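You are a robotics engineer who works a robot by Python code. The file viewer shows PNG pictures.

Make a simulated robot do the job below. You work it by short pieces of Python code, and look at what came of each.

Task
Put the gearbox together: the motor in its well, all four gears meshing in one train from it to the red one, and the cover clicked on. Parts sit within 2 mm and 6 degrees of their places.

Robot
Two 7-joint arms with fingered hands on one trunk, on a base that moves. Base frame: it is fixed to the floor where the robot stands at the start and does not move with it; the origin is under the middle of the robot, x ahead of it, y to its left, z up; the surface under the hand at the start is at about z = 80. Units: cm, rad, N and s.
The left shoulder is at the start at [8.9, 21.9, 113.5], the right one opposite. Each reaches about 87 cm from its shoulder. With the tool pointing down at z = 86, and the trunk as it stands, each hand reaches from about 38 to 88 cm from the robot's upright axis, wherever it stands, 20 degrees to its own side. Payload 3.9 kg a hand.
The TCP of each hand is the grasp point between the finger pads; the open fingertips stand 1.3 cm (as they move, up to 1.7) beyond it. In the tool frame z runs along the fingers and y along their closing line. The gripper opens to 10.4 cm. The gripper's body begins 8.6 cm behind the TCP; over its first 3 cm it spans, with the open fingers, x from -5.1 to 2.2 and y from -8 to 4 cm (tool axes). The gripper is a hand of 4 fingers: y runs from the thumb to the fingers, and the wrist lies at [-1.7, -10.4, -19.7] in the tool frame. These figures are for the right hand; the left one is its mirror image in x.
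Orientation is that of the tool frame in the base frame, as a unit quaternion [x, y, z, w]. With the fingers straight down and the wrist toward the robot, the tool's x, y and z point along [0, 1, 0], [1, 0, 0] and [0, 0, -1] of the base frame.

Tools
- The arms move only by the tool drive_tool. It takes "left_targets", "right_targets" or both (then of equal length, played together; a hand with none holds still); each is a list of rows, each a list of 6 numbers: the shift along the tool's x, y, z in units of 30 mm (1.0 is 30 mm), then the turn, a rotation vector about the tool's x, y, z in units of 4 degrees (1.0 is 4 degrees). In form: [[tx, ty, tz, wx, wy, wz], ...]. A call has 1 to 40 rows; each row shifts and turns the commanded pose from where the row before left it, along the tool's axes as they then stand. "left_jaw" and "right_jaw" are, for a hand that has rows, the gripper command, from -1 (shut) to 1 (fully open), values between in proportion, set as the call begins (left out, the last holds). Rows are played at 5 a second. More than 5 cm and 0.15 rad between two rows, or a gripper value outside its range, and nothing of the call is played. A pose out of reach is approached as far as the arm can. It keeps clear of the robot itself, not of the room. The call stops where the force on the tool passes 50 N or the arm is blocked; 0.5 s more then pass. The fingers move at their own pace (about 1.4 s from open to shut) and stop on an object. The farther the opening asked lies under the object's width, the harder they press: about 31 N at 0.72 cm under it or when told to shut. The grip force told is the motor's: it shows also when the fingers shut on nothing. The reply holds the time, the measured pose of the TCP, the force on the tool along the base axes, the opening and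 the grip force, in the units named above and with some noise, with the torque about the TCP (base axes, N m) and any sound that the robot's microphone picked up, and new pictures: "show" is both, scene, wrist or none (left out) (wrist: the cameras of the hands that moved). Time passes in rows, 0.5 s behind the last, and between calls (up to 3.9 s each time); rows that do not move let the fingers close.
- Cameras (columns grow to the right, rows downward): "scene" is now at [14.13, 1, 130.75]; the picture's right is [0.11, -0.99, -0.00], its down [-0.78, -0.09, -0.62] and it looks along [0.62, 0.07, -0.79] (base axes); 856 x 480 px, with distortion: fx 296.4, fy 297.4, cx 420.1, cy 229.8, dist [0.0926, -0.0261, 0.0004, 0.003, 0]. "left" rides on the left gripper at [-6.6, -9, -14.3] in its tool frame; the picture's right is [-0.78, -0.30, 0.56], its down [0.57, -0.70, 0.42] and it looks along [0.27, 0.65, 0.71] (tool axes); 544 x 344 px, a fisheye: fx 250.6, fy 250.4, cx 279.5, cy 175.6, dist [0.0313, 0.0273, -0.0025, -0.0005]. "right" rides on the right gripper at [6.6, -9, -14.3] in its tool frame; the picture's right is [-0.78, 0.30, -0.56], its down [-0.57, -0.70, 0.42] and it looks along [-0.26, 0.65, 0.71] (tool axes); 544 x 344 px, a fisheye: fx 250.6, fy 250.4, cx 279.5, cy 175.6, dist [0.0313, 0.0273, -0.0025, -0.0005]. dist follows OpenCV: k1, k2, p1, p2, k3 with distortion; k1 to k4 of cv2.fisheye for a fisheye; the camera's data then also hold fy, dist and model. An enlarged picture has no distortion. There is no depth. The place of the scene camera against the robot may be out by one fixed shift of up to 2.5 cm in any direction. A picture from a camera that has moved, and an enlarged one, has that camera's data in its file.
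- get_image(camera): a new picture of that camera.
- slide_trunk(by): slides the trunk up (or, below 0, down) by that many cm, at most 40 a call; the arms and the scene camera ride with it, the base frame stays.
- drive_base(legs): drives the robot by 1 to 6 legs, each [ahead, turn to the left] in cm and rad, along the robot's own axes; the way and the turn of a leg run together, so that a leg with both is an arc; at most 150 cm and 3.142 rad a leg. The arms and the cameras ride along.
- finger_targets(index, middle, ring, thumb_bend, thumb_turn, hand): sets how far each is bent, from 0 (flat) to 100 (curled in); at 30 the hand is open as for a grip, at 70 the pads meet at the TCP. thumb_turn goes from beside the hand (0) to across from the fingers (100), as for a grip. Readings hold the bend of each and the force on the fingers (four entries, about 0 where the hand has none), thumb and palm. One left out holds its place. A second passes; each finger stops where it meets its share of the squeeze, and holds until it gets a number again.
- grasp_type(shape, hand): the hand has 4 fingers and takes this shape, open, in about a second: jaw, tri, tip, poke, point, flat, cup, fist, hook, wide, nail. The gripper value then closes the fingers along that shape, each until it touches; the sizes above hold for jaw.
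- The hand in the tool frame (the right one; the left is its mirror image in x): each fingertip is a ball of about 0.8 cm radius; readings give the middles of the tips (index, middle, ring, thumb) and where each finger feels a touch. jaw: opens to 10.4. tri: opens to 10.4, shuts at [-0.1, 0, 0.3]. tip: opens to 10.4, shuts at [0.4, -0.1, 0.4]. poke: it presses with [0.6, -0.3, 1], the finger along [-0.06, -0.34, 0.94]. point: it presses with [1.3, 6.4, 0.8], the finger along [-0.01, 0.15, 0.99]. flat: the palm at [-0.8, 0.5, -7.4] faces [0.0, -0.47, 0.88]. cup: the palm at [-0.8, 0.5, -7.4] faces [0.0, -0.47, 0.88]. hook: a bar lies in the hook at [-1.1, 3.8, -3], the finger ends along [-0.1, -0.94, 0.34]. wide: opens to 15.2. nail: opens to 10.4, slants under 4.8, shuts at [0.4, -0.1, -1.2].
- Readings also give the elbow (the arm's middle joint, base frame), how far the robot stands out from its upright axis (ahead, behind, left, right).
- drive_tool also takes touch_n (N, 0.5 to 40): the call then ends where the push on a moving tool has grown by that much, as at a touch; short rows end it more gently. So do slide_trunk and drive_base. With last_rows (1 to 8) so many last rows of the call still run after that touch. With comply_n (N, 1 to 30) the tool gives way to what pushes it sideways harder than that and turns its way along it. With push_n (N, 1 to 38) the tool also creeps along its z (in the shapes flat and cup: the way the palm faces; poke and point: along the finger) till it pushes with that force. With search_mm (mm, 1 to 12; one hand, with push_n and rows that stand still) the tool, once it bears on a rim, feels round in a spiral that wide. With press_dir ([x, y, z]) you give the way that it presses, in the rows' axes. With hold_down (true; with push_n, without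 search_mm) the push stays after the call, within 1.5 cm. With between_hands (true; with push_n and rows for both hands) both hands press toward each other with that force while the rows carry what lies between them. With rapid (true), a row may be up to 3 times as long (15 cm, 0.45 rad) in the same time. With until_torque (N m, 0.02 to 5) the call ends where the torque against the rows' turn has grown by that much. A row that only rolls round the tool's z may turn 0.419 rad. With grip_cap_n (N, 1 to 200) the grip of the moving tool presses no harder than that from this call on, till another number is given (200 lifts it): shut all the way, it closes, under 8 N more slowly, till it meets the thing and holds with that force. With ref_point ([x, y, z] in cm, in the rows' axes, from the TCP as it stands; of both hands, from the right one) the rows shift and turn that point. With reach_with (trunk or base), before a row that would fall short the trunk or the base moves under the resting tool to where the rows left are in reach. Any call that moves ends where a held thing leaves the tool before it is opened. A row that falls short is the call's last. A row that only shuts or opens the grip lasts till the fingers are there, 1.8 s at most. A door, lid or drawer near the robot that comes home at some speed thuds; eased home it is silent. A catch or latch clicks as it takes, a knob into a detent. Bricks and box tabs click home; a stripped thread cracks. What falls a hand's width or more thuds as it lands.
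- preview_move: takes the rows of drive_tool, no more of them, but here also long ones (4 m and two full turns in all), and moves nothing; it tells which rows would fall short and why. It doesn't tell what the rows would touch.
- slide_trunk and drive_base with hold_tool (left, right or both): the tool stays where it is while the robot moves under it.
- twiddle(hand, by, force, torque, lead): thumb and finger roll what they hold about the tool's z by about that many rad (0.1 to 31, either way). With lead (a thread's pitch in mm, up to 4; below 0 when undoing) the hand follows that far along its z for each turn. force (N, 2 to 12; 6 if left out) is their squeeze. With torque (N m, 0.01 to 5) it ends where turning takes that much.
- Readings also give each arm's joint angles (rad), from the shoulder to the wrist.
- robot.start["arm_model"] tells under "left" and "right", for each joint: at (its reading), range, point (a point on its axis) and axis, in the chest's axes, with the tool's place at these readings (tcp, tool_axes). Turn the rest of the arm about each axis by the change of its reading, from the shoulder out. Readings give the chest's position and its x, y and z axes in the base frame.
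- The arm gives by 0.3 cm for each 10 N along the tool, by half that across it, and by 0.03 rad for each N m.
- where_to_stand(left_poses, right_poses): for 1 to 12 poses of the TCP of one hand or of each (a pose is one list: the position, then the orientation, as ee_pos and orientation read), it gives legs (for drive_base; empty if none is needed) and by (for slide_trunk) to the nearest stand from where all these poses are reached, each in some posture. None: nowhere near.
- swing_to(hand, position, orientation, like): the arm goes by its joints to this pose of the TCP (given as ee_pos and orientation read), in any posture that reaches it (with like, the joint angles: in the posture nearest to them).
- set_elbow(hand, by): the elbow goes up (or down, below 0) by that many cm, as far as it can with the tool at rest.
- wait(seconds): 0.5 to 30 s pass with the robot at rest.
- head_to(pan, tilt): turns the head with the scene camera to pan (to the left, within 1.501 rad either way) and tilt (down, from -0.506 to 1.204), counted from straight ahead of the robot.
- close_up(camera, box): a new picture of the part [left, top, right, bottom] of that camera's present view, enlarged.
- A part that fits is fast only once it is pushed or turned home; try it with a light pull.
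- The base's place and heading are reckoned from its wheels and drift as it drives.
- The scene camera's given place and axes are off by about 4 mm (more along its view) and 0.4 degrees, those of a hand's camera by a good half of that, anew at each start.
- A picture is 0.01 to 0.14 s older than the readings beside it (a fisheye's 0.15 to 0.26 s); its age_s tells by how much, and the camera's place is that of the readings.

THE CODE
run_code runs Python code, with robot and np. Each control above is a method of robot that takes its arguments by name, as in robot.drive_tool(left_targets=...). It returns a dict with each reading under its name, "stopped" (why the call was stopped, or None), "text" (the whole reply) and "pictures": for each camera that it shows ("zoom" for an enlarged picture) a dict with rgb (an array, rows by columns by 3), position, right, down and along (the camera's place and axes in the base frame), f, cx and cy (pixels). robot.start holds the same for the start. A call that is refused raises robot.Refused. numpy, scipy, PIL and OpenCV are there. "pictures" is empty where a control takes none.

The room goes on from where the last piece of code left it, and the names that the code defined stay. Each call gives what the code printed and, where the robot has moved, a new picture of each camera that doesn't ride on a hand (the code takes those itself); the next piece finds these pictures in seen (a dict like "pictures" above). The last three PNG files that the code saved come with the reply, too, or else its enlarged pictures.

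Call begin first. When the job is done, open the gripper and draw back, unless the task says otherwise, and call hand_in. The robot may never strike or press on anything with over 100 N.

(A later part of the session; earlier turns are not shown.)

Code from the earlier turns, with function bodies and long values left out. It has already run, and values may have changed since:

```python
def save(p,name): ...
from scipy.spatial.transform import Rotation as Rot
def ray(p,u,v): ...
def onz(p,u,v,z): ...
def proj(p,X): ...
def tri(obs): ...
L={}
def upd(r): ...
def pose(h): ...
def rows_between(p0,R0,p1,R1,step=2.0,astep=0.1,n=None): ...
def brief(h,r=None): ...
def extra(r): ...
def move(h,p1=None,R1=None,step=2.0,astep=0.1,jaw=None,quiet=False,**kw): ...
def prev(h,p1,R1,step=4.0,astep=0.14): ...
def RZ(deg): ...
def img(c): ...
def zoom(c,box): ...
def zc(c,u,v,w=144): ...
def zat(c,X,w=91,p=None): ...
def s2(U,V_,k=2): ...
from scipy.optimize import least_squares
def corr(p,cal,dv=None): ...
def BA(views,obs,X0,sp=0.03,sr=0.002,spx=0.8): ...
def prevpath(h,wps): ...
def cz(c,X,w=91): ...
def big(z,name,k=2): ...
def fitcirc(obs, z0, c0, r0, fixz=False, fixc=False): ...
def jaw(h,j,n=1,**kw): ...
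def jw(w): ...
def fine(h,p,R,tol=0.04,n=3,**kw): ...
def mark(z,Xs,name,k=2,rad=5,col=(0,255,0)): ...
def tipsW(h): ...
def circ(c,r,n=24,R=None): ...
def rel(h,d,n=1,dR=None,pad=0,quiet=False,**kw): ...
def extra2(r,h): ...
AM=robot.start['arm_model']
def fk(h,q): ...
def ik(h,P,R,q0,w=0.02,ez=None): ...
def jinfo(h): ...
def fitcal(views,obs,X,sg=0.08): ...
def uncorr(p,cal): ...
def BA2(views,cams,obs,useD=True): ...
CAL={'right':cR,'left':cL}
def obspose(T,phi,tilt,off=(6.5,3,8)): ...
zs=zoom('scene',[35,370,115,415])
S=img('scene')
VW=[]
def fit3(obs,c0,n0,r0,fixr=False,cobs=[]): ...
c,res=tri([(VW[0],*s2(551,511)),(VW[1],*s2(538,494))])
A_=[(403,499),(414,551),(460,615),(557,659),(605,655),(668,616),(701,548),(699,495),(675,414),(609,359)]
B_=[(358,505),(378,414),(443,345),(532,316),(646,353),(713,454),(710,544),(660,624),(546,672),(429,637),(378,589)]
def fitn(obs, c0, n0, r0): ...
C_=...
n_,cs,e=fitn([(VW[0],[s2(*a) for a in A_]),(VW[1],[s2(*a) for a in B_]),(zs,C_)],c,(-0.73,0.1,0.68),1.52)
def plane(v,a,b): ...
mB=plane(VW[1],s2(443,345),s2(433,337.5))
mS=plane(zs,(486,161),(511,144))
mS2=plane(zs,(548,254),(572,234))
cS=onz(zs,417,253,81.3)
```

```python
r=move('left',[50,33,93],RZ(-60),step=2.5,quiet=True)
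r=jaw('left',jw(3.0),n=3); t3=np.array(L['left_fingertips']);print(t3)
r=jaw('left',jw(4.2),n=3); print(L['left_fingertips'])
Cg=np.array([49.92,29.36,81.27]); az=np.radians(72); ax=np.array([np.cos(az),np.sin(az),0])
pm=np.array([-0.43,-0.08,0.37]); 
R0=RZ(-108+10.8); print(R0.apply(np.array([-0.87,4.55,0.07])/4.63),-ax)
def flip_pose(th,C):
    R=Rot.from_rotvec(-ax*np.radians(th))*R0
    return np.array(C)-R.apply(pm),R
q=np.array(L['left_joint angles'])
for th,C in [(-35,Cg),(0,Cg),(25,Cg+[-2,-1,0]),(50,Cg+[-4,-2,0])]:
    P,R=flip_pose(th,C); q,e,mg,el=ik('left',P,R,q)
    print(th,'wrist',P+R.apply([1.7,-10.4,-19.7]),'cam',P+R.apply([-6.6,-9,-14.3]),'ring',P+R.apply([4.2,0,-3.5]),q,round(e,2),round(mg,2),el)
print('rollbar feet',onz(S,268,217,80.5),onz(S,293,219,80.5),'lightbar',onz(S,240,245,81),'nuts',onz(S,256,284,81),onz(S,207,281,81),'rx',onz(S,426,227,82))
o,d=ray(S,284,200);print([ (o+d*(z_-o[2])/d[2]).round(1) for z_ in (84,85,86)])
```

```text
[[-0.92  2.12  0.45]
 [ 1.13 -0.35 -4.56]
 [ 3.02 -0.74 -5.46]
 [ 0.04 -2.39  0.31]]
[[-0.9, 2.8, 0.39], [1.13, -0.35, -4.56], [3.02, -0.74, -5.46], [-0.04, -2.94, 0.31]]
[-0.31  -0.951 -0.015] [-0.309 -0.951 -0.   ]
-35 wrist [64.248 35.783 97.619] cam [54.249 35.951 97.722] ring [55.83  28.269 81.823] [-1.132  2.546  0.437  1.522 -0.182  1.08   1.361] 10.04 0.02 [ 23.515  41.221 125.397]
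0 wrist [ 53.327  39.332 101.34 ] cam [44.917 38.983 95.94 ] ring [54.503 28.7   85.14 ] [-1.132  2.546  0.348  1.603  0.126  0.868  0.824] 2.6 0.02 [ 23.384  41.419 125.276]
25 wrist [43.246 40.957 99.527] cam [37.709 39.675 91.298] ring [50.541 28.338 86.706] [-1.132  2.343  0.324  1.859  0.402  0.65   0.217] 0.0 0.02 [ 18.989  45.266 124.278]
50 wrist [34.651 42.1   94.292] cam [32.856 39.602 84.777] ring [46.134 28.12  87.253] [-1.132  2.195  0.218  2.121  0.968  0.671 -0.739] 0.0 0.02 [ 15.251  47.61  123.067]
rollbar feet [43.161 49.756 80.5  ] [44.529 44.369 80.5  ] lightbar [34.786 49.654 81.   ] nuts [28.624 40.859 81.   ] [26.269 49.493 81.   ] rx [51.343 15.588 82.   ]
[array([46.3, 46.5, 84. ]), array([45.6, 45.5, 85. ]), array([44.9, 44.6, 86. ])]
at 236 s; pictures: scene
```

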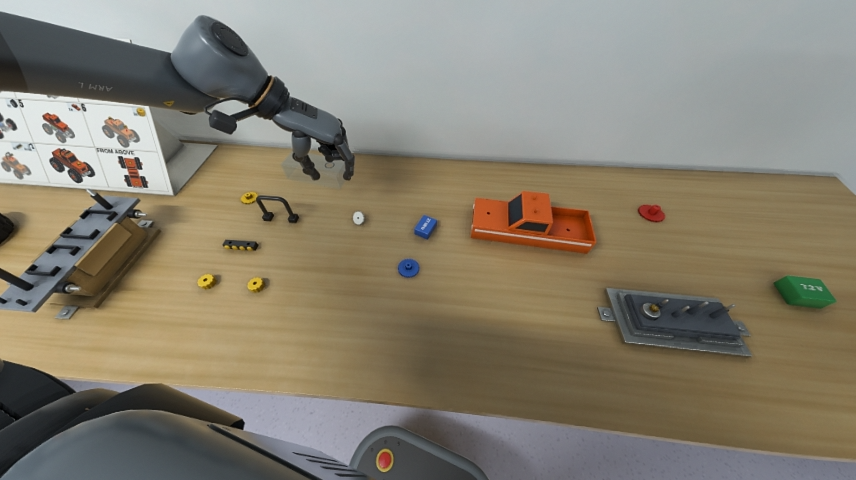

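```python
jinfo('left')
rng=np.random.default_rng(0)
def ikpath(h,poses,q0,ez=None):
    q=np.array(q0);out=[]
    for P,R in poses:
        q,e,mg,el=ik(h,P,R,q,ez=ez);out.append((q,e,mg,el))
    return out
def search(h,poses,n=25,ez=None,top=6):
    rg=np.array(AM[h]['range']);res=[]
    for i in range(n):
        q0=rng.uniform(rg[:,0]*0.7,rg[:,1]*0.7); o=ikpath(h,poses,q0,ez)
        if max(a[1] for a in o)<0.05: res.append((min(a[2] for a in o),o))
    res.sort(key=lambda a:-a[0])
    for m,o in res[:top]: print(round(m,2),o[0][0],o[0][3],'->',o[-1][0],o[-1][3])
    return res
poses=[flip_pose(th,C) for th,C in [(-30,Cg),(0,Cg),(25,Cg+[-1,-2,0]),(50,Cg+[-2,-4,0])]]
res=search('left',poses,n=30,top=10)
```

```text
q [-0.709, 2.217, 0.215, 1.714, -0.199, 0.773, 1.614] elbow [14.67, 46.34, 126.73]
0.35 [ 1.15   1.019 -1.541  0.904 -0.82   1.655  1.591] [ 30.54   40.959 109.361] -> [-0.2    1.448 -0.452  1.947 -0.35   0.523  0.268] [  6.616  51.034 107.379]
0.27 [ 1.51   0.971 -2.295  0.99  -0.289  1.492  1.392] [ 32.892  38.391 115.779] -> [ 1.028  1.768 -1.88   2.165  0.605  0.475 -0.54 ] [ 13.235  50.448 118.176]
0.03 [ 0.783  0.789 -0.549  0.835 -1.593  1.973  1.696] [ 28.76   38.892 100.56 ] -> [-0.238  0.599  0.17   1.814 -1.458  1.177  0.87 ] [ 2.884 39.1   88.958]
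0.02 [ 0.774  0.775 -0.51   0.835 -1.629  1.987  1.695] [ 28.726  38.684 100.237] -> [-0.232  0.568  0.188  1.814 -1.485  1.205  0.873] [ 2.995 38.41  88.465]
0.02 [ 0.73   0.797 -0.479  1.26   1.678 -1.987 -1.03 ] [27.709 39.502 99.762] -> [-0.274  0.592  0.195  2.195  1.543 -1.176 -1.896] [ 1.805 38.94  89.043]
0.02 [ 1.619  0.903 -2.546  1.026 -0.088  1.459  1.298] [ 33.888  36.515 117.709] -> [ 1.243  1.758 -2.11   2.169  0.663  0.489 -0.592] [ 13.927  50.169 118.985]
0.02 [ 0.73   0.797 -0.479  1.26   1.678 -1.987 -1.03 ] [27.709 39.502 99.762] -> [-0.274  0.592  0.195  2.195  1.543 -1.176 -1.896] [ 1.805 38.94  89.043]
0.02 [ 0.774  0.775 -0.51   0.835 -1.629  1.987  1.695] [ 28.726  38.684 100.237] -> [-0.232  0.568  0.188  1.814 -1.485  1.205  0.873] [ 2.995 38.409 88.465]
0.02 [ 0.774  0.775 -0.51   0.835 -1.629  1.987  1.695] [ 28.726  38.684 100.237] -> [-0.232  0.568  0.188  1.814 -1.485  1.205  0.873] [ 2.995 38.409 88.464]
0.02 [ 0.73   0.797 -0.479  1.26   1.678 -1.987 -1.03 ] [27.709 39.502 99.762] -> [-0.274  0.592  0.195  2.195  1.543 -1.176 -1.896] [ 1.805 38.94  89.043]
at 236 s; pictures: none, as the robot has not moved
```

```python
r=move('left',[46,30,102],RZ(-60),step=2.5,quiet=True)
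Ps,Rs_=flip_pose(0,[47,29,98])
q,e,mg,el=ik('left',Ps,Rs_,res[0][1][1][0],ez=110);print(q,e,mg,el)
r=upd(robot.swing_to(hand='left',position=[float(x) for x in Ps],orientation=[float(x) for x in Rs_.as_quat()],like=[float(x) for x in q]))
brief('left');jinfo('left')
prevpath('left',[flip_pose(-28,Cg+[0,0,5]),flip_pose(-28,Cg),flip_pose(0,Cg+[0,-1,0.6]),flip_pose(50,Cg+[-2,-4,0.3])])
```

```text
[ 0.6    1.386 -0.434  1.567 -1.039  1.608  1.752] 3.9848943339333814e-05 0.39960224624350493 [ 18.627  49.138 110.004]
left t 239.7 pos [47.46, 28.9, 98.25] q [0.998, -0.063, 0.002, 0.001] F [0.5, 0.2, -0.5] T [0.01, -0.06, 0.0] w 4.11 g 0.1 stop None
   q [0.595, 1.391, -0.44, 1.571, -1.035, 1.597, 1.745] elbow [18.63, 49.0, 110.31]
8 every row is in reach
left fingertips at the last pose, as now bent (base frame): [[47.0, 22.6, 81.7], [45.3, 26.8, 86.0], [46.0, 27.3, 87.9], [48.6, 28.2, 81.6]]
at 240 s; pictures: scene
```

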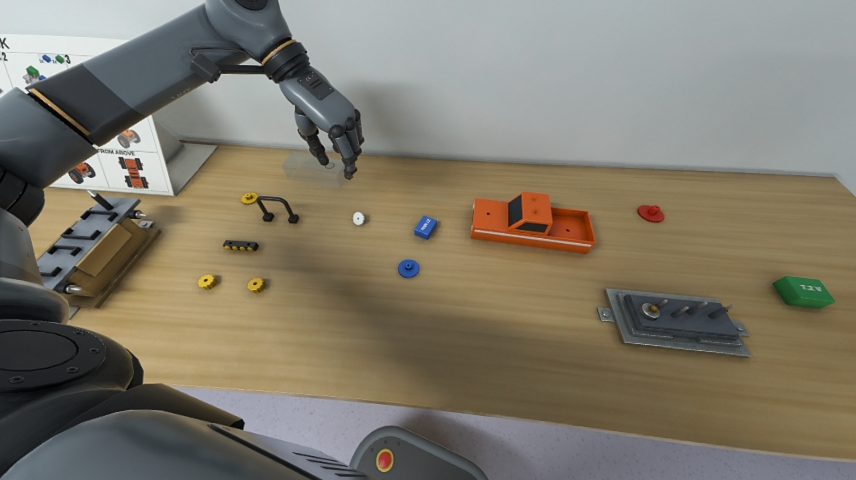

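```python
P,R=flip_pose(-28,Cg+[0,0,6]); r=move('left',P,R,step=2,touch_n=6); jinfo('left')
P,R=flip_pose(-28,Cg+[0,0,2.5]); r=move('left',P,R,step=0.7,touch_n=4)
r=upd(robot.wait(seconds=0.5))
z=cz('left',Cg,91)
nn=np.array([-0.70,0.22,0.68]);nn/=np.linalg.norm(nn); Rn=Rot.align_vectors([nn],[[0,0,1]])[0]
mark(z,np.r_[[Cg+0.2*nn],circ(Cg+0.2*nn,1.52,36,Rn),tipsW('left')[[0,3]]],'a.png',rad=3)
zs=zoom('scene',[320,180,410,230]); big(zs,'b.png')
```

```text
left t 244.7 pos [50.27, 29.17, 87.54] q [0.967, -0.061, -0.238, -0.062] F [-0.1, -0.4, -0.5] T [0.04, 0.02, -0.02] w 4.11 g 0.1 stop None
  > left joints allow a turn about the tool's z of: [0.349, -1.047]
   q [0.906, 0.997, -0.841, 0.988, -1.244, 1.899, 1.777] elbow [28.56, 41.82, 105.89]
left t 246.6 pos [50.49, 29.14, 83.88] q [0.969, -0.061, -0.232, -0.059] F [0.0, -0.5, 0.3] T [0.02, -0.01, 0.02] w 4.11 g 0.0 stop None
  > left joints allow a turn about the tool's z of: [0.349, -1.047]
at 247 s; pictures: scene, a.png, b.png
```

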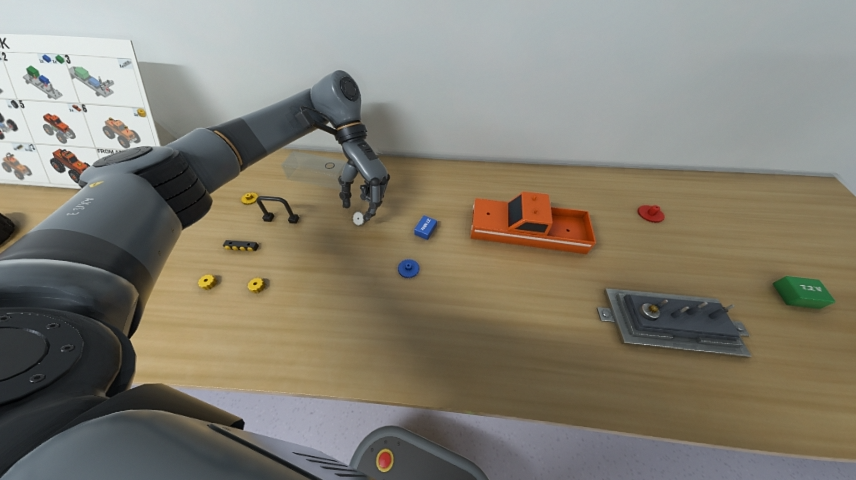

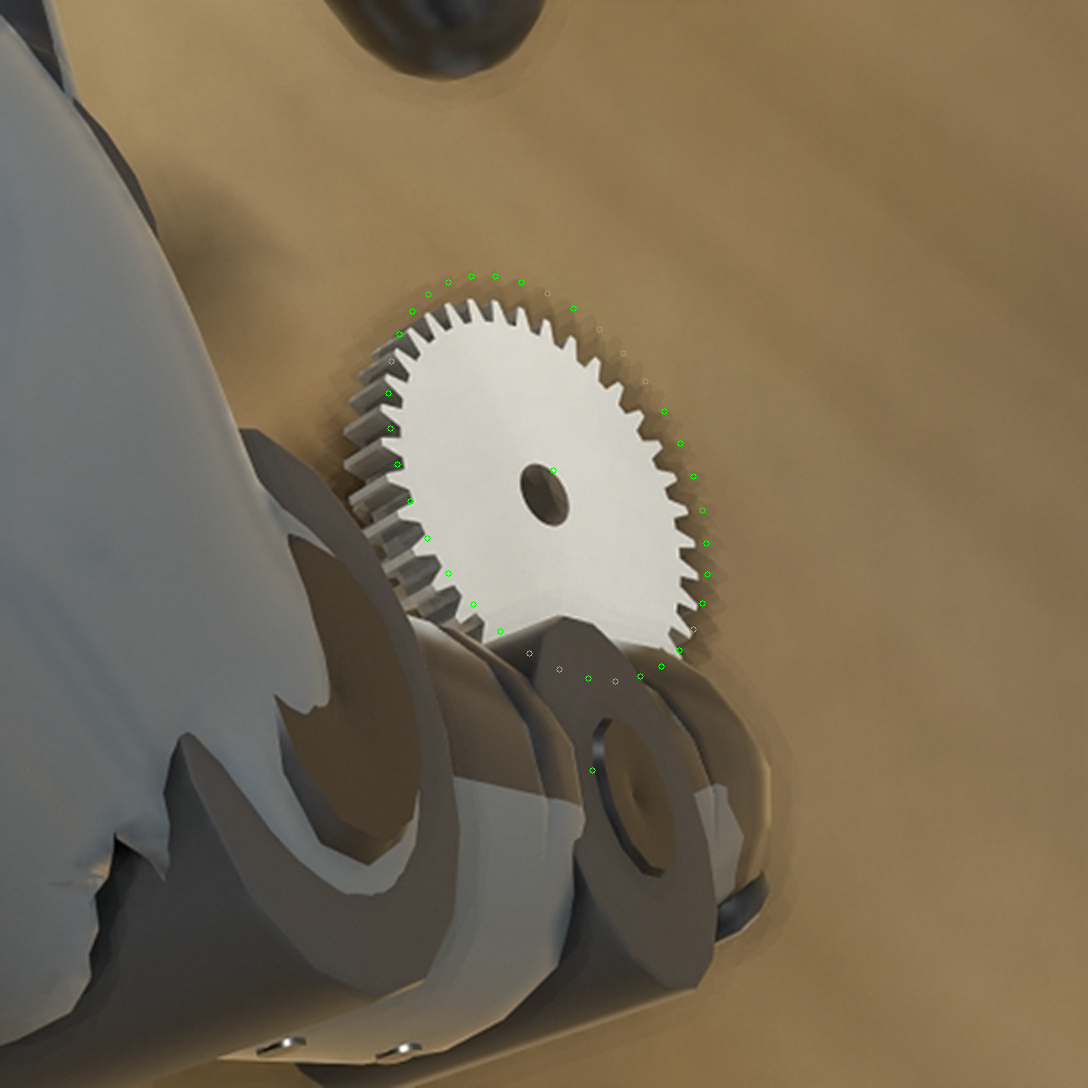

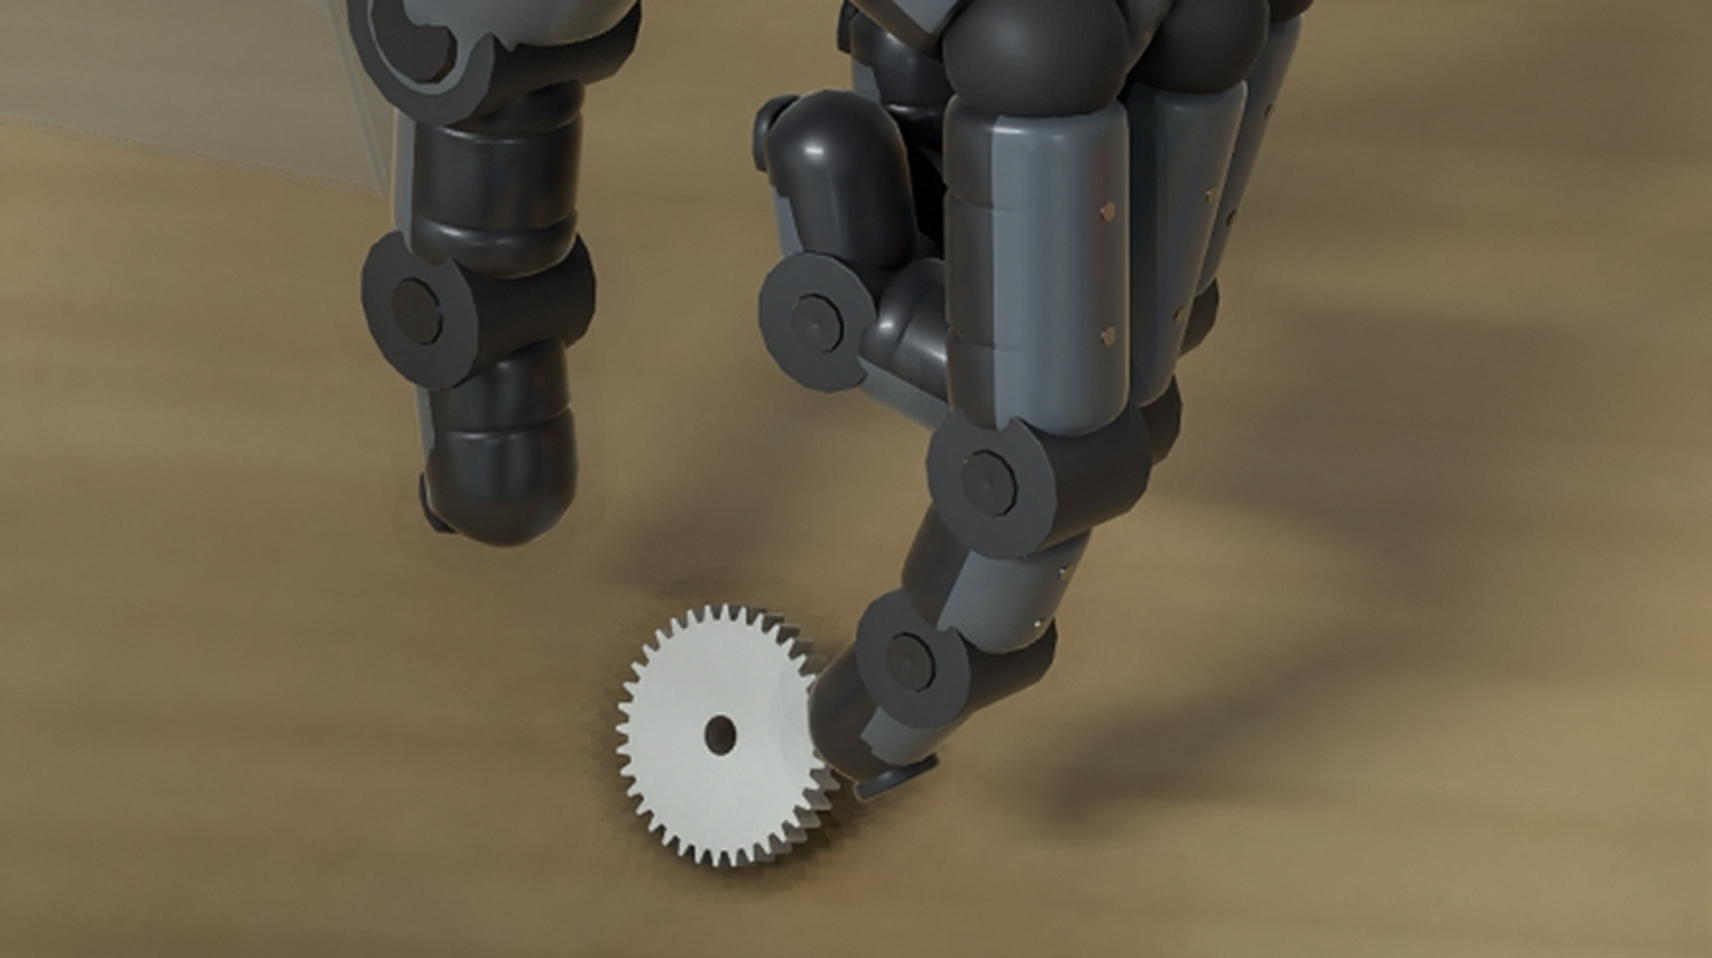

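```python
print(onz(z,*s2(545,495),81.4),tri([(VW[0],*s2(551,511)),(VW[1],*s2(538,494)),(z,*s2(545,495))]))
zf=cz('left',tipsW('left')[[0,3]].mean(0),120)
tw=tipsW('left');pts_=[]
for t in tw[[0,3]]:
    d=t-zf['position'];d/=np.linalg.norm(d)
    pts_+= [t]+list(circ(t,0.72,24,Rot.align_vectors([d],[[0,0,1]])[0]))
mark(zf,np.array(pts_),'a.png',rad=3)
print(L['left_fingertips'])
P,R=pose('left'); print('cam in tool',R.inv().apply(zf['position']-P))
```

```text
[49.913 29.535 81.4  ] (array([49.864, 29.419, 81.154]), [0.059559732787531995, 0.07079152070928459, 0.027249733867306315])
[[-0.9, 2.8, 0.39], [1.09, -0.42, -4.63], [3.02, -0.74, -5.46], [-0.04, -2.94, 0.31]]
cam in tool [ -6.576  -9.071 -13.944]
at 247 s; pictures: a.png
```

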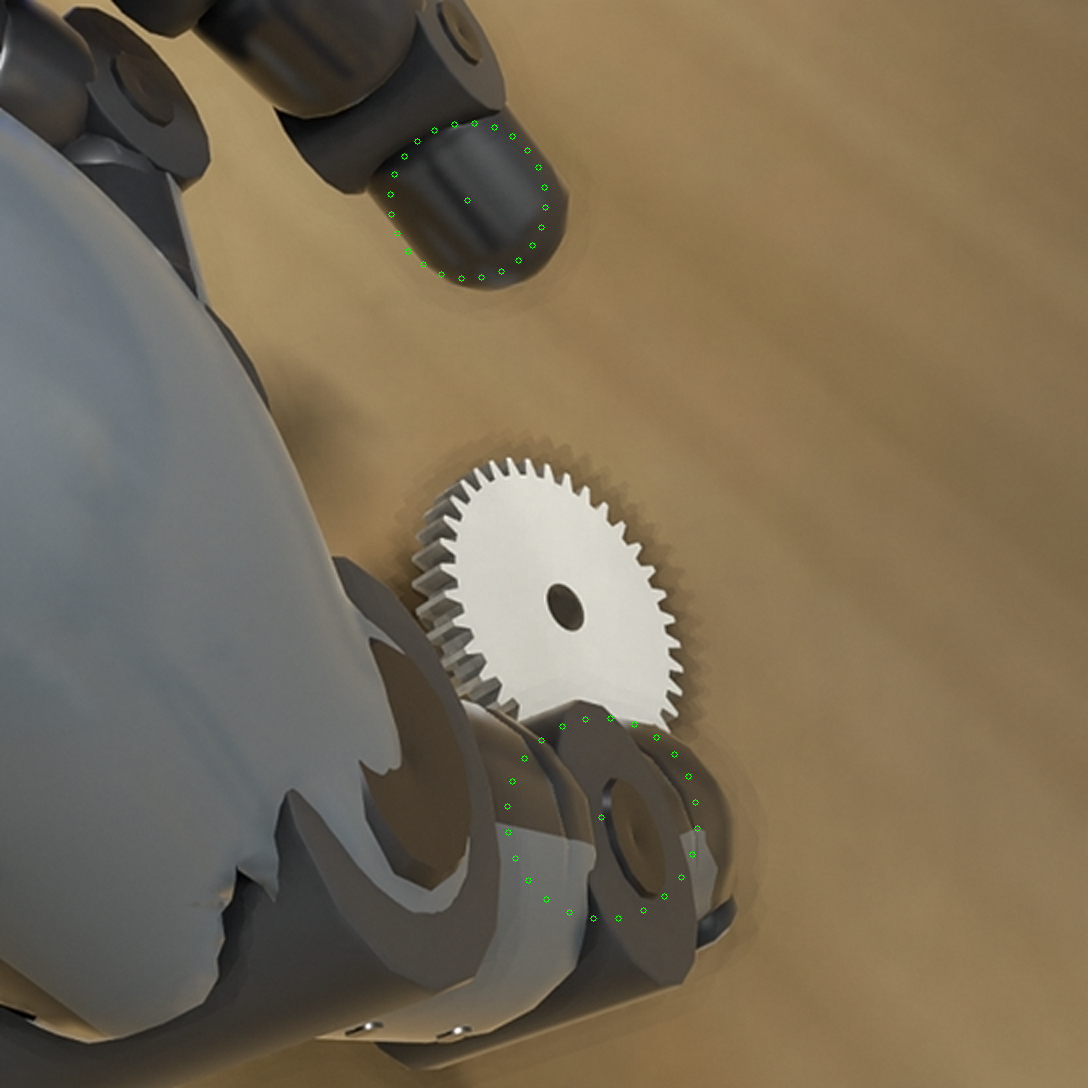

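```python
Mt=np.array([[-0.78,-0.30,0.56],[0.57,-0.70,0.42],[0.27,0.65,0.71]])
old=CAL['left'].copy(); CAL['left']=old.copy(); CAL['left'][:3]+=Mt@np.array([0,0,-0.33]); print(CAL['left'])
rc=lambda v: corr(uncorr(v,old),CAL['left'])
c,res_=tri([(rc(VW[0]),*s2(551,511)),(rc(VW[1]),*s2(538,494)),(rc(z),*s2(545,495))]);print(c,res_)
c3=onz(rc(z),*s2(545,495),c[2]);print(c3)
Cg=c3-0.2*nn; print(Cg)
P,R=flip_pose(-28,Cg); r=move('left',P,R,step=0.2,touch_n=2.5)
r=upd(robot.wait(seconds=0.5));brief('left')
print('pinch mid',tipsW('left')[[0,3]].mean(0))
z=cz('left',Cg,91); big(z,'a.png')
zs=zoom('scene',[320,190,400,235]); save(zs,'b.png')
```

```text
[-0.07   0.161  0.128 -0.001 -0.004  0.002]
[49.958 29.404 81.391] [0.07183404851063811, 0.10969088657856875, 0.07271584413282033]
[50.023 29.372 81.391]
[50.163 29.328 81.255]
left t 250.2 pos [50.78, 29.21, 81.33] q [0.969, -0.062, -0.232, -0.059] F [-0.3, 0.1, -0.1] T [-0.01, 0.02, 0.01] w 4.11 g 0.0 stop None
  > left joints allow a turn about the tool's z of: [0.349, -1.047]
left t 250.7 pos [50.79, 29.21, 81.34] q [0.969, -0.061, -0.232, -0.059] F [0.4, 0.1, -0.5] T [0.01, 0.01, -0.02] w 4.11 g 0.0 stop None
pinch mid [50.229 29.372 81.251]
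at 251 s; pictures: scene, a.png, b.png
```

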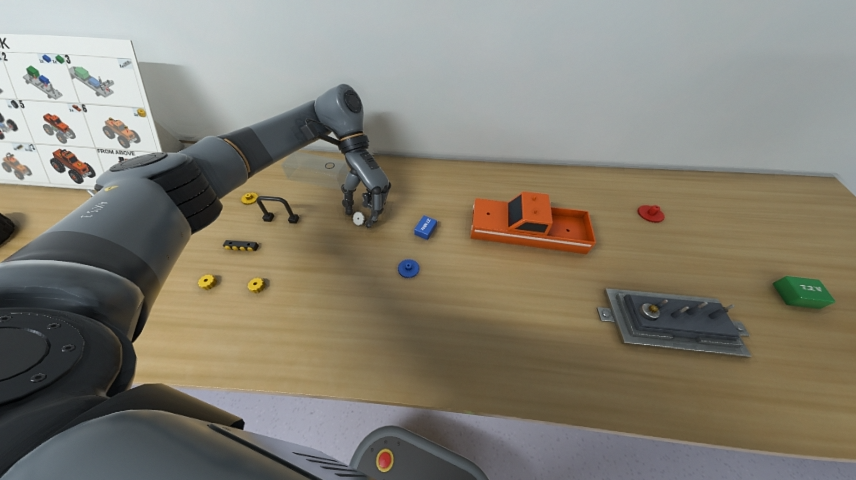

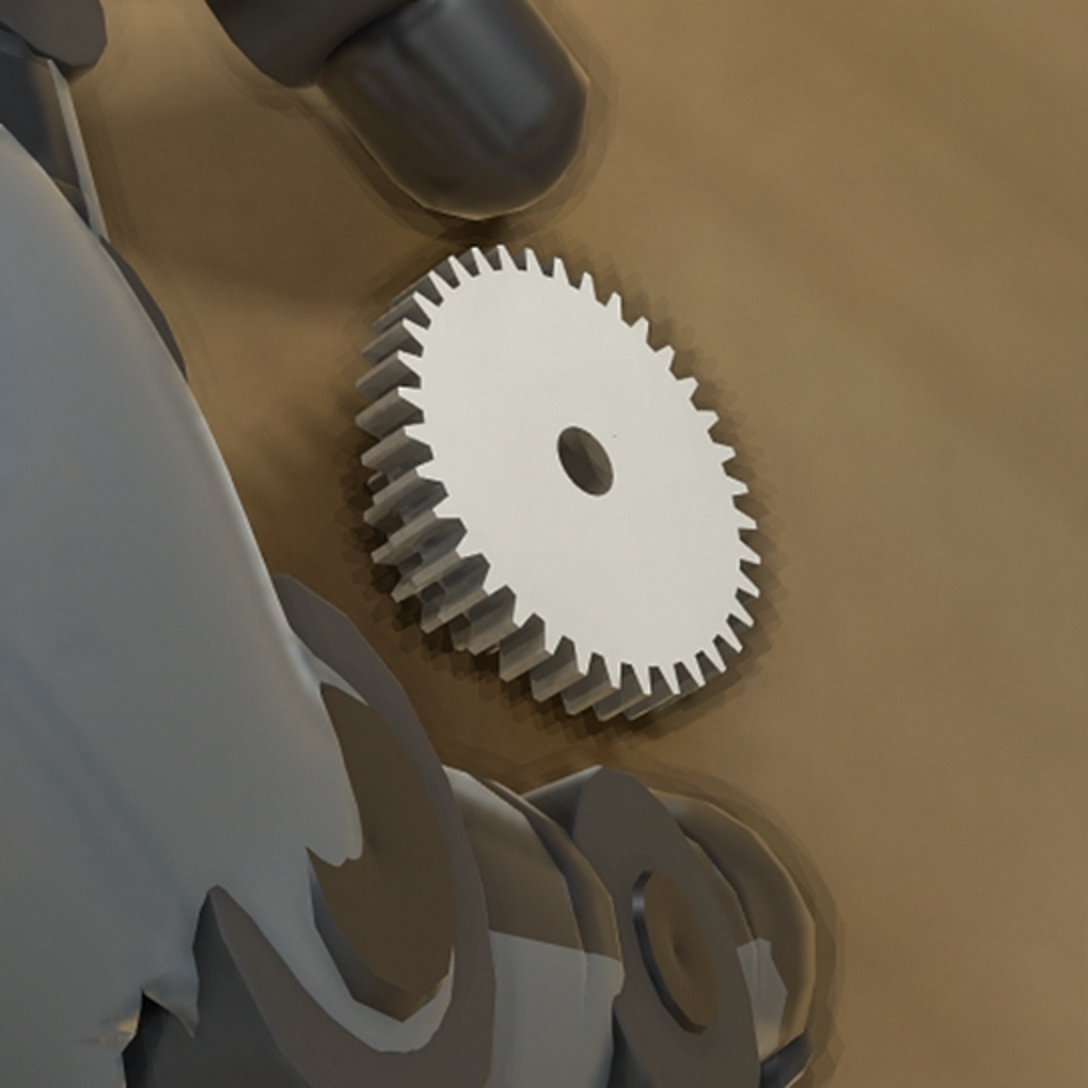

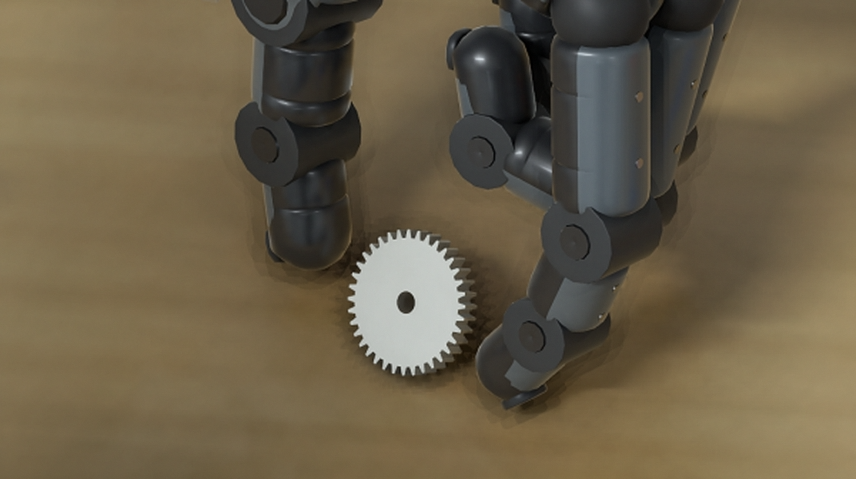

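```python
r=jaw('left',-1,n=8,grip_cap_n=5); brief('left'); extra2(r,'left'); print(L['left_fingertips'],L['left_finger forces'])
z=cz('left',Cg,91); save(z,'a.png')
zs=zoom('scene',[320,190,400,235]); save(zs,'b.png')
```

```text
left t 253.3 pos [50.79, 29.21, 81.34] q [0.969, -0.061, -0.232, -0.059] F [0.1, -0.6, -0.3] T [0.01, -0.01, -0.03] w 2.59 g 4.8 stop None
  > left_mean force: [-0.09, 0.05, 0.11]
  > left_touch: [[-0.71, 1.42, 0.3], -, -, [-0.07, -1.26, 0.39]]
[[-0.86, 1.95, 0.37], [1.1, -0.24, -5.52], [3.05, -0.54, -6.2], [-0.02, -2.02, 0.3]] [4.3, 0.0, 0.0, 0.1, 4.1, 0.0]
at 253 s; pictures: scene, a.png, b.png
```

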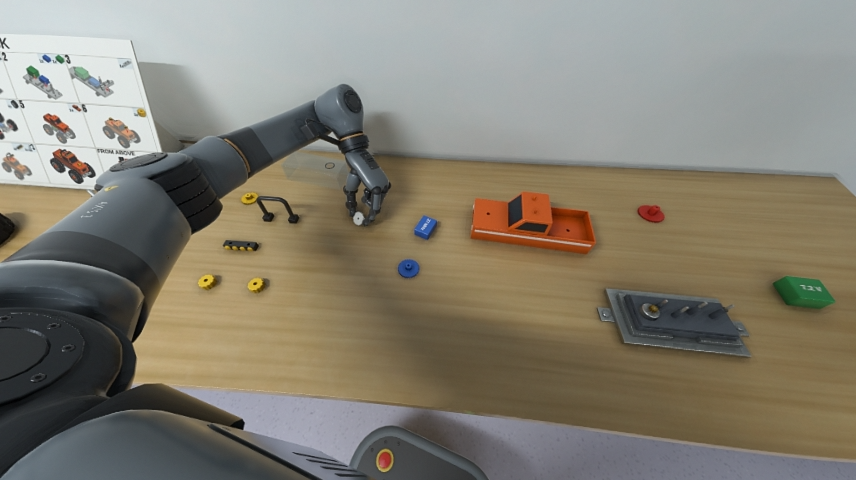

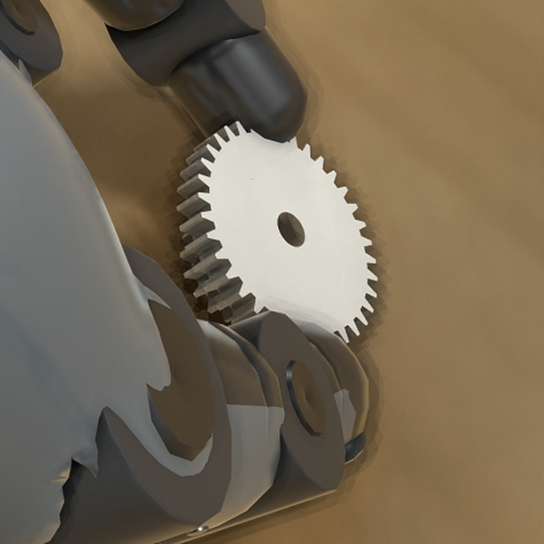

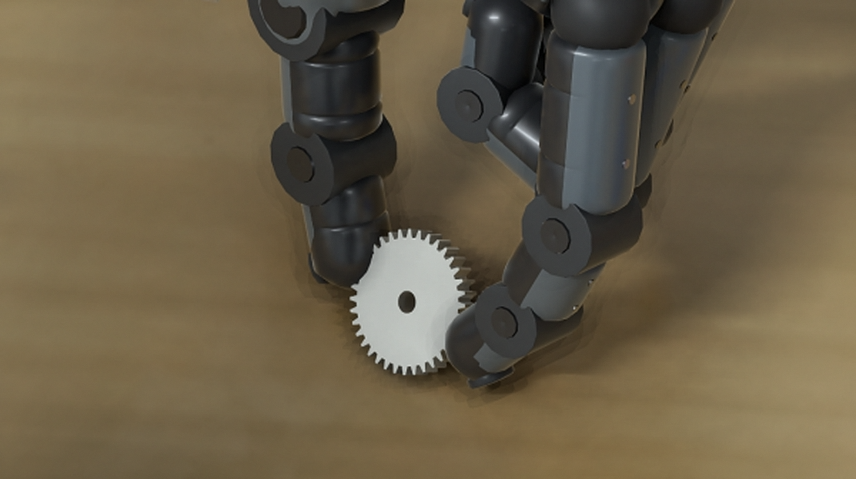

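```python
def path(h,poses,pad=0,quiet=False,**kw):
    p0,R0_=pose(h);rows=[]
    for p1,R1 in poses:
        p1=np.array(p1,float);rows+=rows_between(p0,R0_,p1,R1,n=1);p0,R0_=p1,R1
    r=upd(robot.drive_tool(**{h+'_targets':rows+[[0]*6]*pad},**kw))
    if not quiet: brief(h); extra2(r,h)
    return r
C1=Cg+[0,0,0.7]; C2=Cg+[-2,-4,0.7]
ps=[flip_pose(-28,Cg+[0,0,0.7*k/3]) for k in (1,2,3)]+[flip_pose(-28+39*k/13,C1+(C2-C1)*0.5*k/13) for k in range(1,14)]
r=path('left',ps,pad=2); jinfo('left')
z=cz('left',tipsW('left')[[0,3]].mean(0),91); save(z,'a.png')
zs=zoom('scene',[325,195,405,240]); save(zs,'b.png')
```

```text
left t 257.0 pos [49.41, 27.2, 82.55] q [0.994, -0.063, 0.09, 0.022] F [0.0, -0.7, 0.6] T [0.03, 0.01, 0.0] w 2.67 g 4.7 stop None
  > left_mean force: [-0.24, -0.02, -0.07]
  > left_touch: [[-0.73, 1.43, 0.52], -, -, [-0.14, -1.32, 0.39]]
   q [0.361, 1.258, -0.527, 1.562, -1.152, 1.222, 1.447] elbow [16.46, 48.56, 104.26]
at 257 s; pictures: scene, a.png, b.png
```

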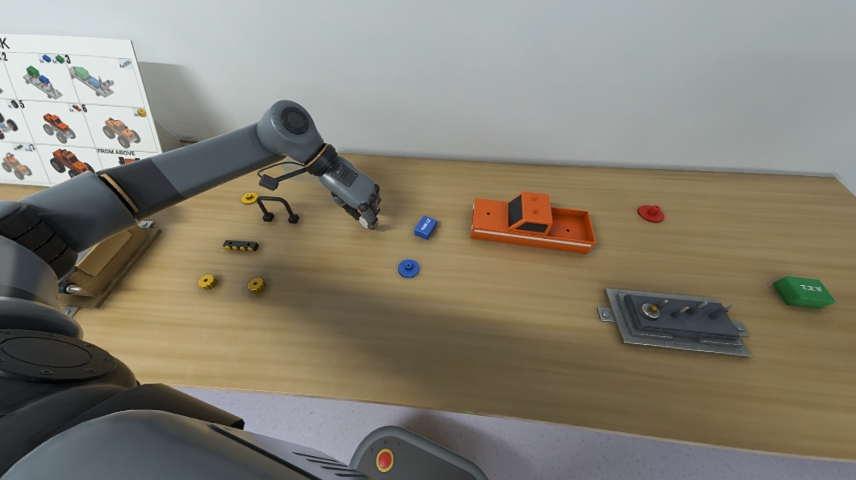

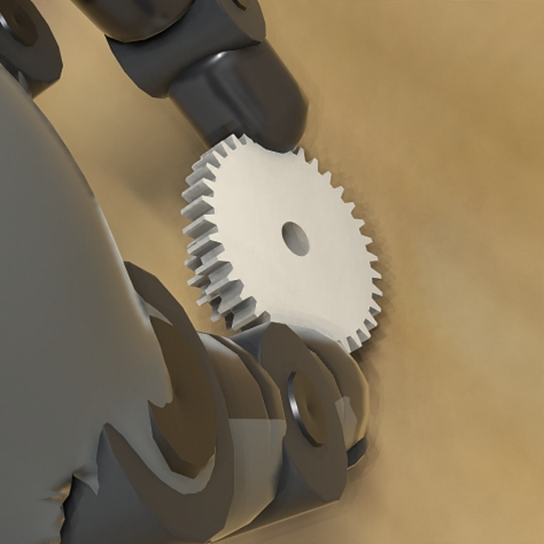

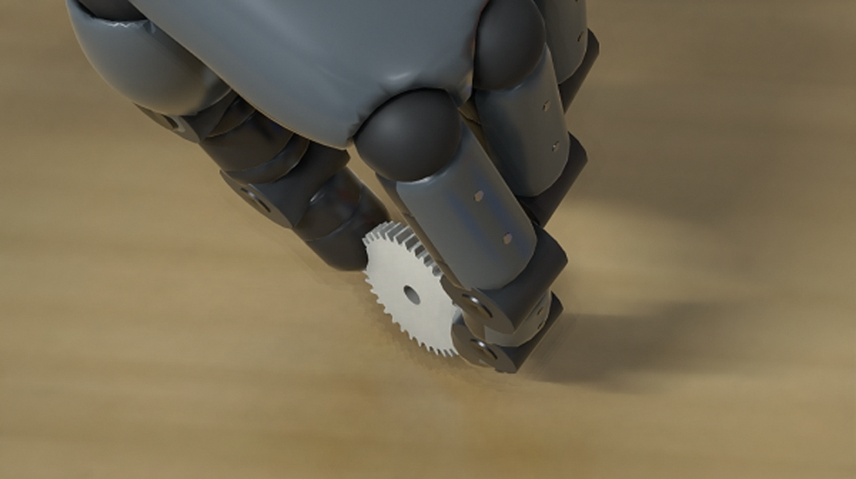

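```python
ps=[flip_pose(11+40*k/13,C1+(C2-C1)*(0.5+0.5*k/13)) for k in range(1,14)]
r=path('left',ps,pad=2,touch_n=6); jinfo('left')
r=rel('left',[0,0,-0.7],n=10,touch_n=1.5,pad=2)
print('pinch mid',tipsW('left')[[0,3]].mean(0))
z=cz('left',tipsW('left')[[0,3]].mean(0),91); save(z,'a.png')
zs=zoom('scene',[240,160,420,260]); save(zs,'b.png')
```

```text
left t 260.2 pos [48.25, 25.44, 82.34] q [0.9, -0.056, 0.418, 0.109] F [0.0, 0.1, 0.3] T [-0.02, 0.03, 0.01] w 2.67 g 5.2 stop None
  > left_mean force: [0.06, 0.12, 0.39]
  > left_touch: [[-0.86, 1.37, 0.52], -, -, [-0.19, -1.34, 0.42]]
   q [-0.279, 1.018, -0.086, 1.836, -1.018, 0.82, 0.709] elbow [3.33, 46.61, 97.18]
left t 262.8 pos [48.26, 25.4, 81.85] q [0.9, -0.056, 0.418, 0.109] F [-0.2, -0.4, -1.1] T [0.0, -0.03, -0.03] w 2.67 g 5.1 stop None
  > left_mean force: [0.09, -0.15, 0.18]
  > left_touch: [[-0.79, 1.4, 0.45], -, -, [-0.25, -1.34, 0.44]]
pinch mid [48.194 25.28  81.355]
at 263 s; pictures: scene, a.png, b.png
```

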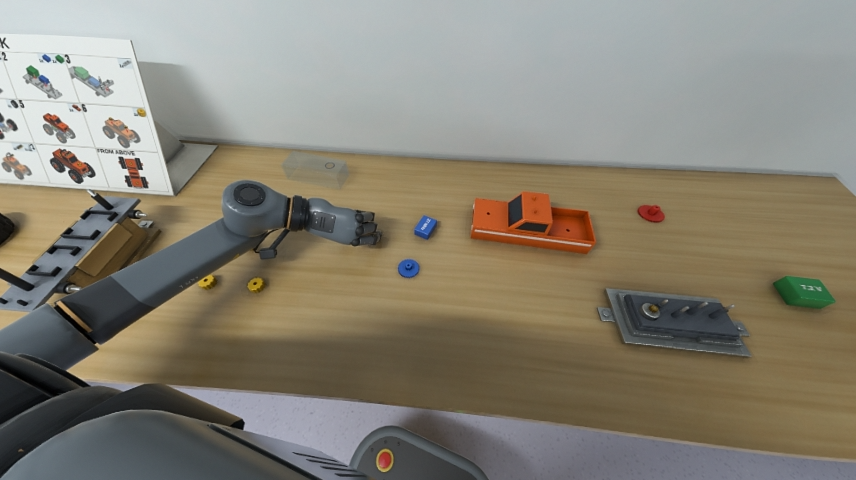

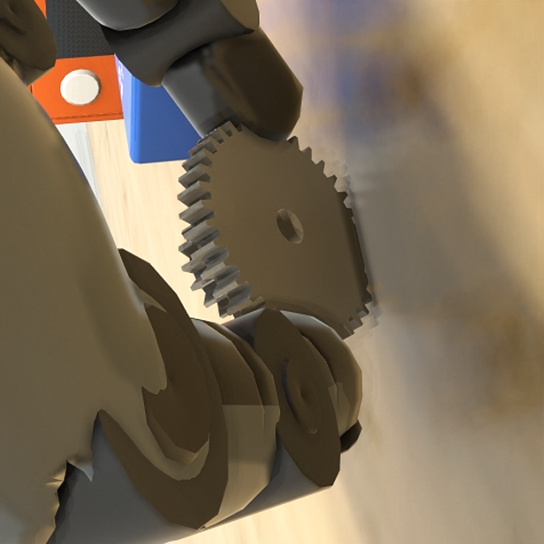

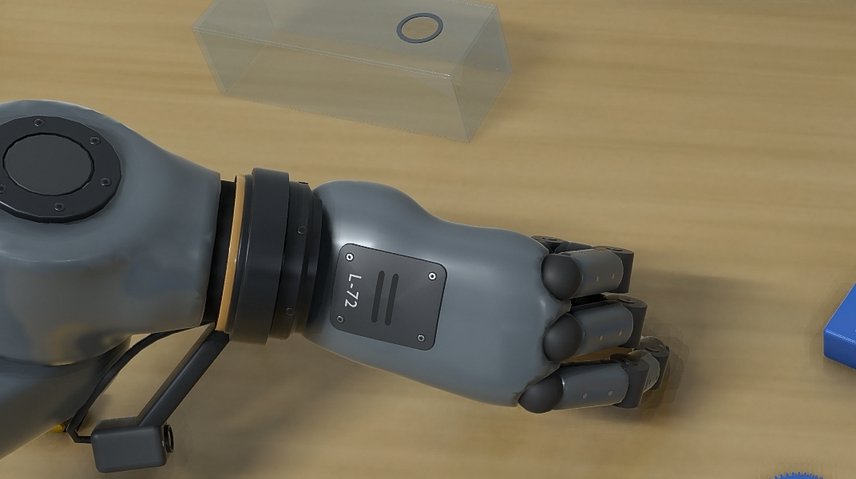

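```python
r=rel('left',[0,0,-0.22],n=4,touch_n=1.5,pad=1)
r=jaw('left',jw(3.2),n=3); brief('left'); extra2(r,'left')
r=jaw('left',jw(4.4),n=3); brief('left'); extra2(r,'left')
z=cz('left',tipsW('left')[[0,3]].mean(0),91); save(z,'a.png')
```

```text
left t 264.0 pos [48.23, 25.4, 81.69] q [0.9, -0.056, 0.418, 0.109] F [0.2, -0.9, 0.6] T [0.0, -0.02, -0.01] w 2.67 g 4.7 stop None
  > left_touch: [[-0.71, 1.37, 0.54], -, -, [-0.03, -1.28, 0.38]]
left t 265.6 pos [48.24, 25.4, 81.69] q [0.9, -0.056, 0.418, 0.109] F [-0.3, 0.3, 0.7] T [0.02, -0.01, -0.03] w 3.25 g 0.0 stop None
  > left_mean force: [-0.1, -0.11, 0.29]
left t 266.8 pos [48.24, 25.41, 81.69] q [0.9, -0.056, 0.418, 0.109] F [-0.2, 0.1, 0.8] T [0.01, 0.01, -0.02] w 4.35 g 0.0 stop None
  > left_mean force: [0.07, 0.18, -0.18]
at 267 s; pictures: scene, a.png
```

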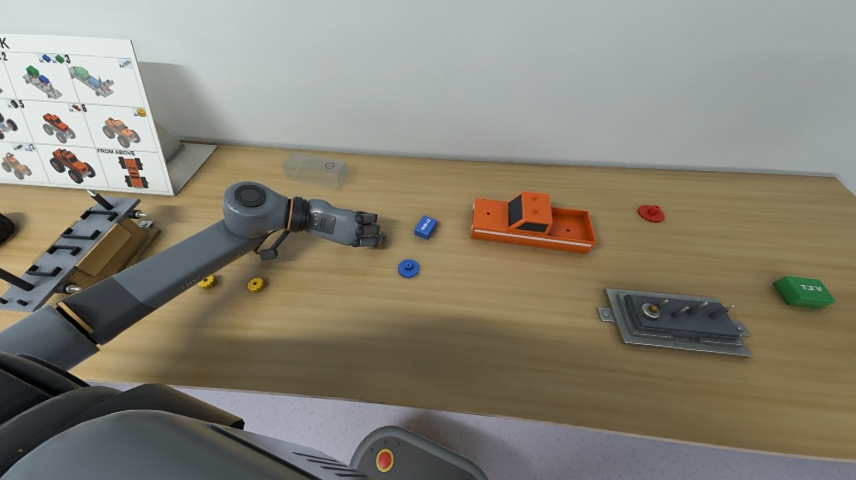

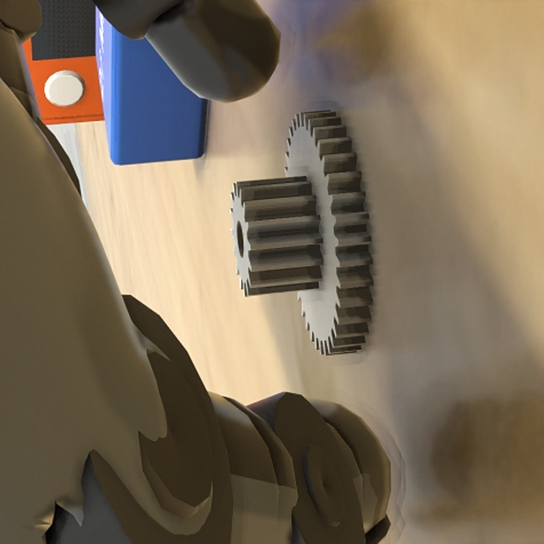

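```python
Wc=onz(z,240,240,81.32);print(Wc)
r=rel('left',[0,0,8],n=8,quiet=True)
r=move('left',[45,45,102],RZ(-70),step=2.5); jinfo('left')
q=np.array(L['right_joint angles'])
for yaw in [30,50,70,90]:
    for ez in (104,110):
        qq,e,mg,el=ik('right',np.array([47.2,25.7,80.5]),RZ(yaw),np.array([1.293,0.147,-1.18,1.651,0.661,-1.494,1.218]),ez=ez);print(yaw,qq,round(e,2),round(mg,2),el)
jinfo('right')
```

```text
[49.326 24.148 81.32 ]
left t 271.5 pos [44.93, 45.1, 102.14] q [0.985, 0.173, 0.001, -0.002] F [1.0, 0.3, 0.0] T [-0.02, -0.03, 0.01] w 4.34 g 0.1 stop None
  > left joints allow a turn about the tool's z of: [4.887, -1.047]
   q [-0.44, 1.859, 0.283, 1.398, -0.611, 1.412, 1.614] elbow [8.97, 49.99, 120.41]
30 [ 1.285  0.092 -1.504  1.51   0.603 -1.178  1.364] 0.0 0.49 [ 35.503 -15.67  103.999]
30 [ 1.51   0.12  -1.683  1.536  0.755 -1.04   1.542] 0.0 0.52 [ 36.816 -14.641 109.998]
50 [ 1.266  0.164 -1.473  1.535  0.712 -0.968  0.975] 0.0 0.57 [ 35.914 -17.8   103.999]
50 [ 1.488  0.194 -1.669  1.553  0.819 -0.808  1.165] 0.0 0.6 [ 37.29  -16.842 109.998]
70 [ 1.255  0.186 -1.407  1.497  0.972 -0.838  0.455] 0.0 0.59 [ 36.007 -18.463 103.999]
70 [ 1.477  0.221 -1.623  1.513  1.094 -0.644  0.613] 0.0 0.62 [ 37.415 -17.625 109.998]
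90 [ 1.254  0.144 -1.306  1.375  1.328 -0.865 -0.162] 0.0 0.55 [ 35.833 -17.305 103.999]
90 [ 1.478  0.186 -1.536  1.385  1.572 -0.656 -0.124] 0.0 0.59 [ 37.244 -16.588 109.996]
   q [-0.044, 1.321, 0.499, 1.773, 1.452, -1.417, -0.094] elbow [9.02, -50.84, 106.65]
at 271 s; pictures: scene
```

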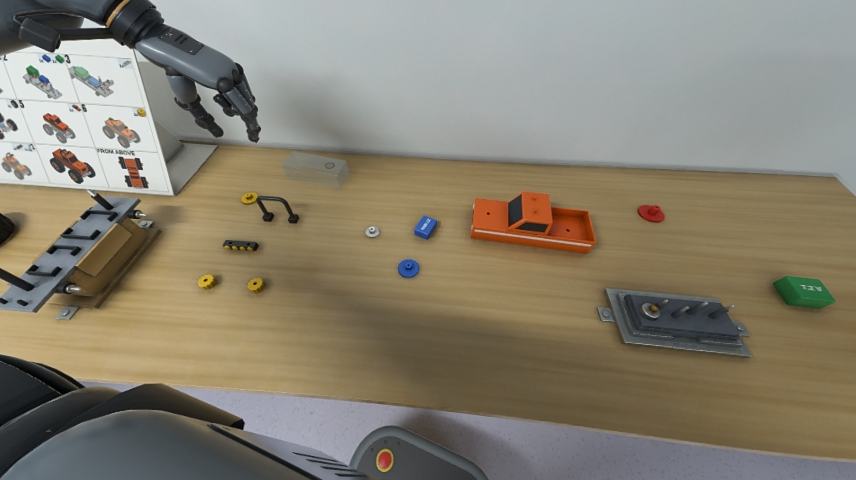

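```python
r=move('right',[54,-15,98],RZ(25),step=3); jinfo('right')
r=move('right',[50,15,96],RZ(45),step=3); jinfo('right')
r=upd(robot.grasp_type(shape='nail',hand='right'))
r=jaw('right',jw(3.8),n=3); print(L['right_fingertips'],L['right_gripper_width'])
def marktips(h,name,idx=(0,3),w=120,extra_=None):
    tw=tipsW(h); zf=cz(h,tw[list(idx)].mean(0),w); pts_=[]
    for i in idx:
        t=tw[i];d=t-zf['position'];d/=np.linalg.norm(d)
        pts_+= [t]+list(circ(t,0.79 if i==3 else 0.72,24,Rot.align_vectors([d],[[0,0,1]])[0]))
    if extra_ is not None: pts_+=list(extra_)
    mark(zf,np.array(pts_),name,rad=3); return zf
zf=marktips('right','a.png')
P,R=pose('right'); print('cam in tool',R.inv().apply(zf['position']-P))
```

```text
right t 274.8 pos [54.22, -15.0, 98.11] q [0.541, 0.841, 0.0, 0.0] F [-0.8, -1.1, -0.1] T [0.01, 0.04, 0.01] w 3.11 g 0.2 stop None
  > right joints allow a turn about the tool's z of: [2.269, -3.665]
   q [0.684, 1.096, -0.508, 2.251, 1.035, -1.389, 0.653] elbow [23.84, -45.28, 104.95]
right t 277.6 pos [50.15, 14.94, 95.97] q [0.381, 0.925, 0.001, -0.002] F [0.7, -0.7, 0.2] T [-0.02, -0.02, 0.05] w 3.11 g 0.2 stop None
  > right joints allow a turn about the tool's z of: [2.269, -2.269]
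   q [1.148, 0.414, -0.998, 1.915, 0.834, -1.401, 0.766] elbow [35.8, -25.94, 103.94]
[[0.97, 2.6, -1.2], [-1.15, -0.36, -4.59], [-2.96, -0.77, -5.47], [0.08, -2.73, -1.33]] 3.81
cam in tool [  6.867  -9.463 -14.883]
at 281 s; pictures: scene, a.png
```

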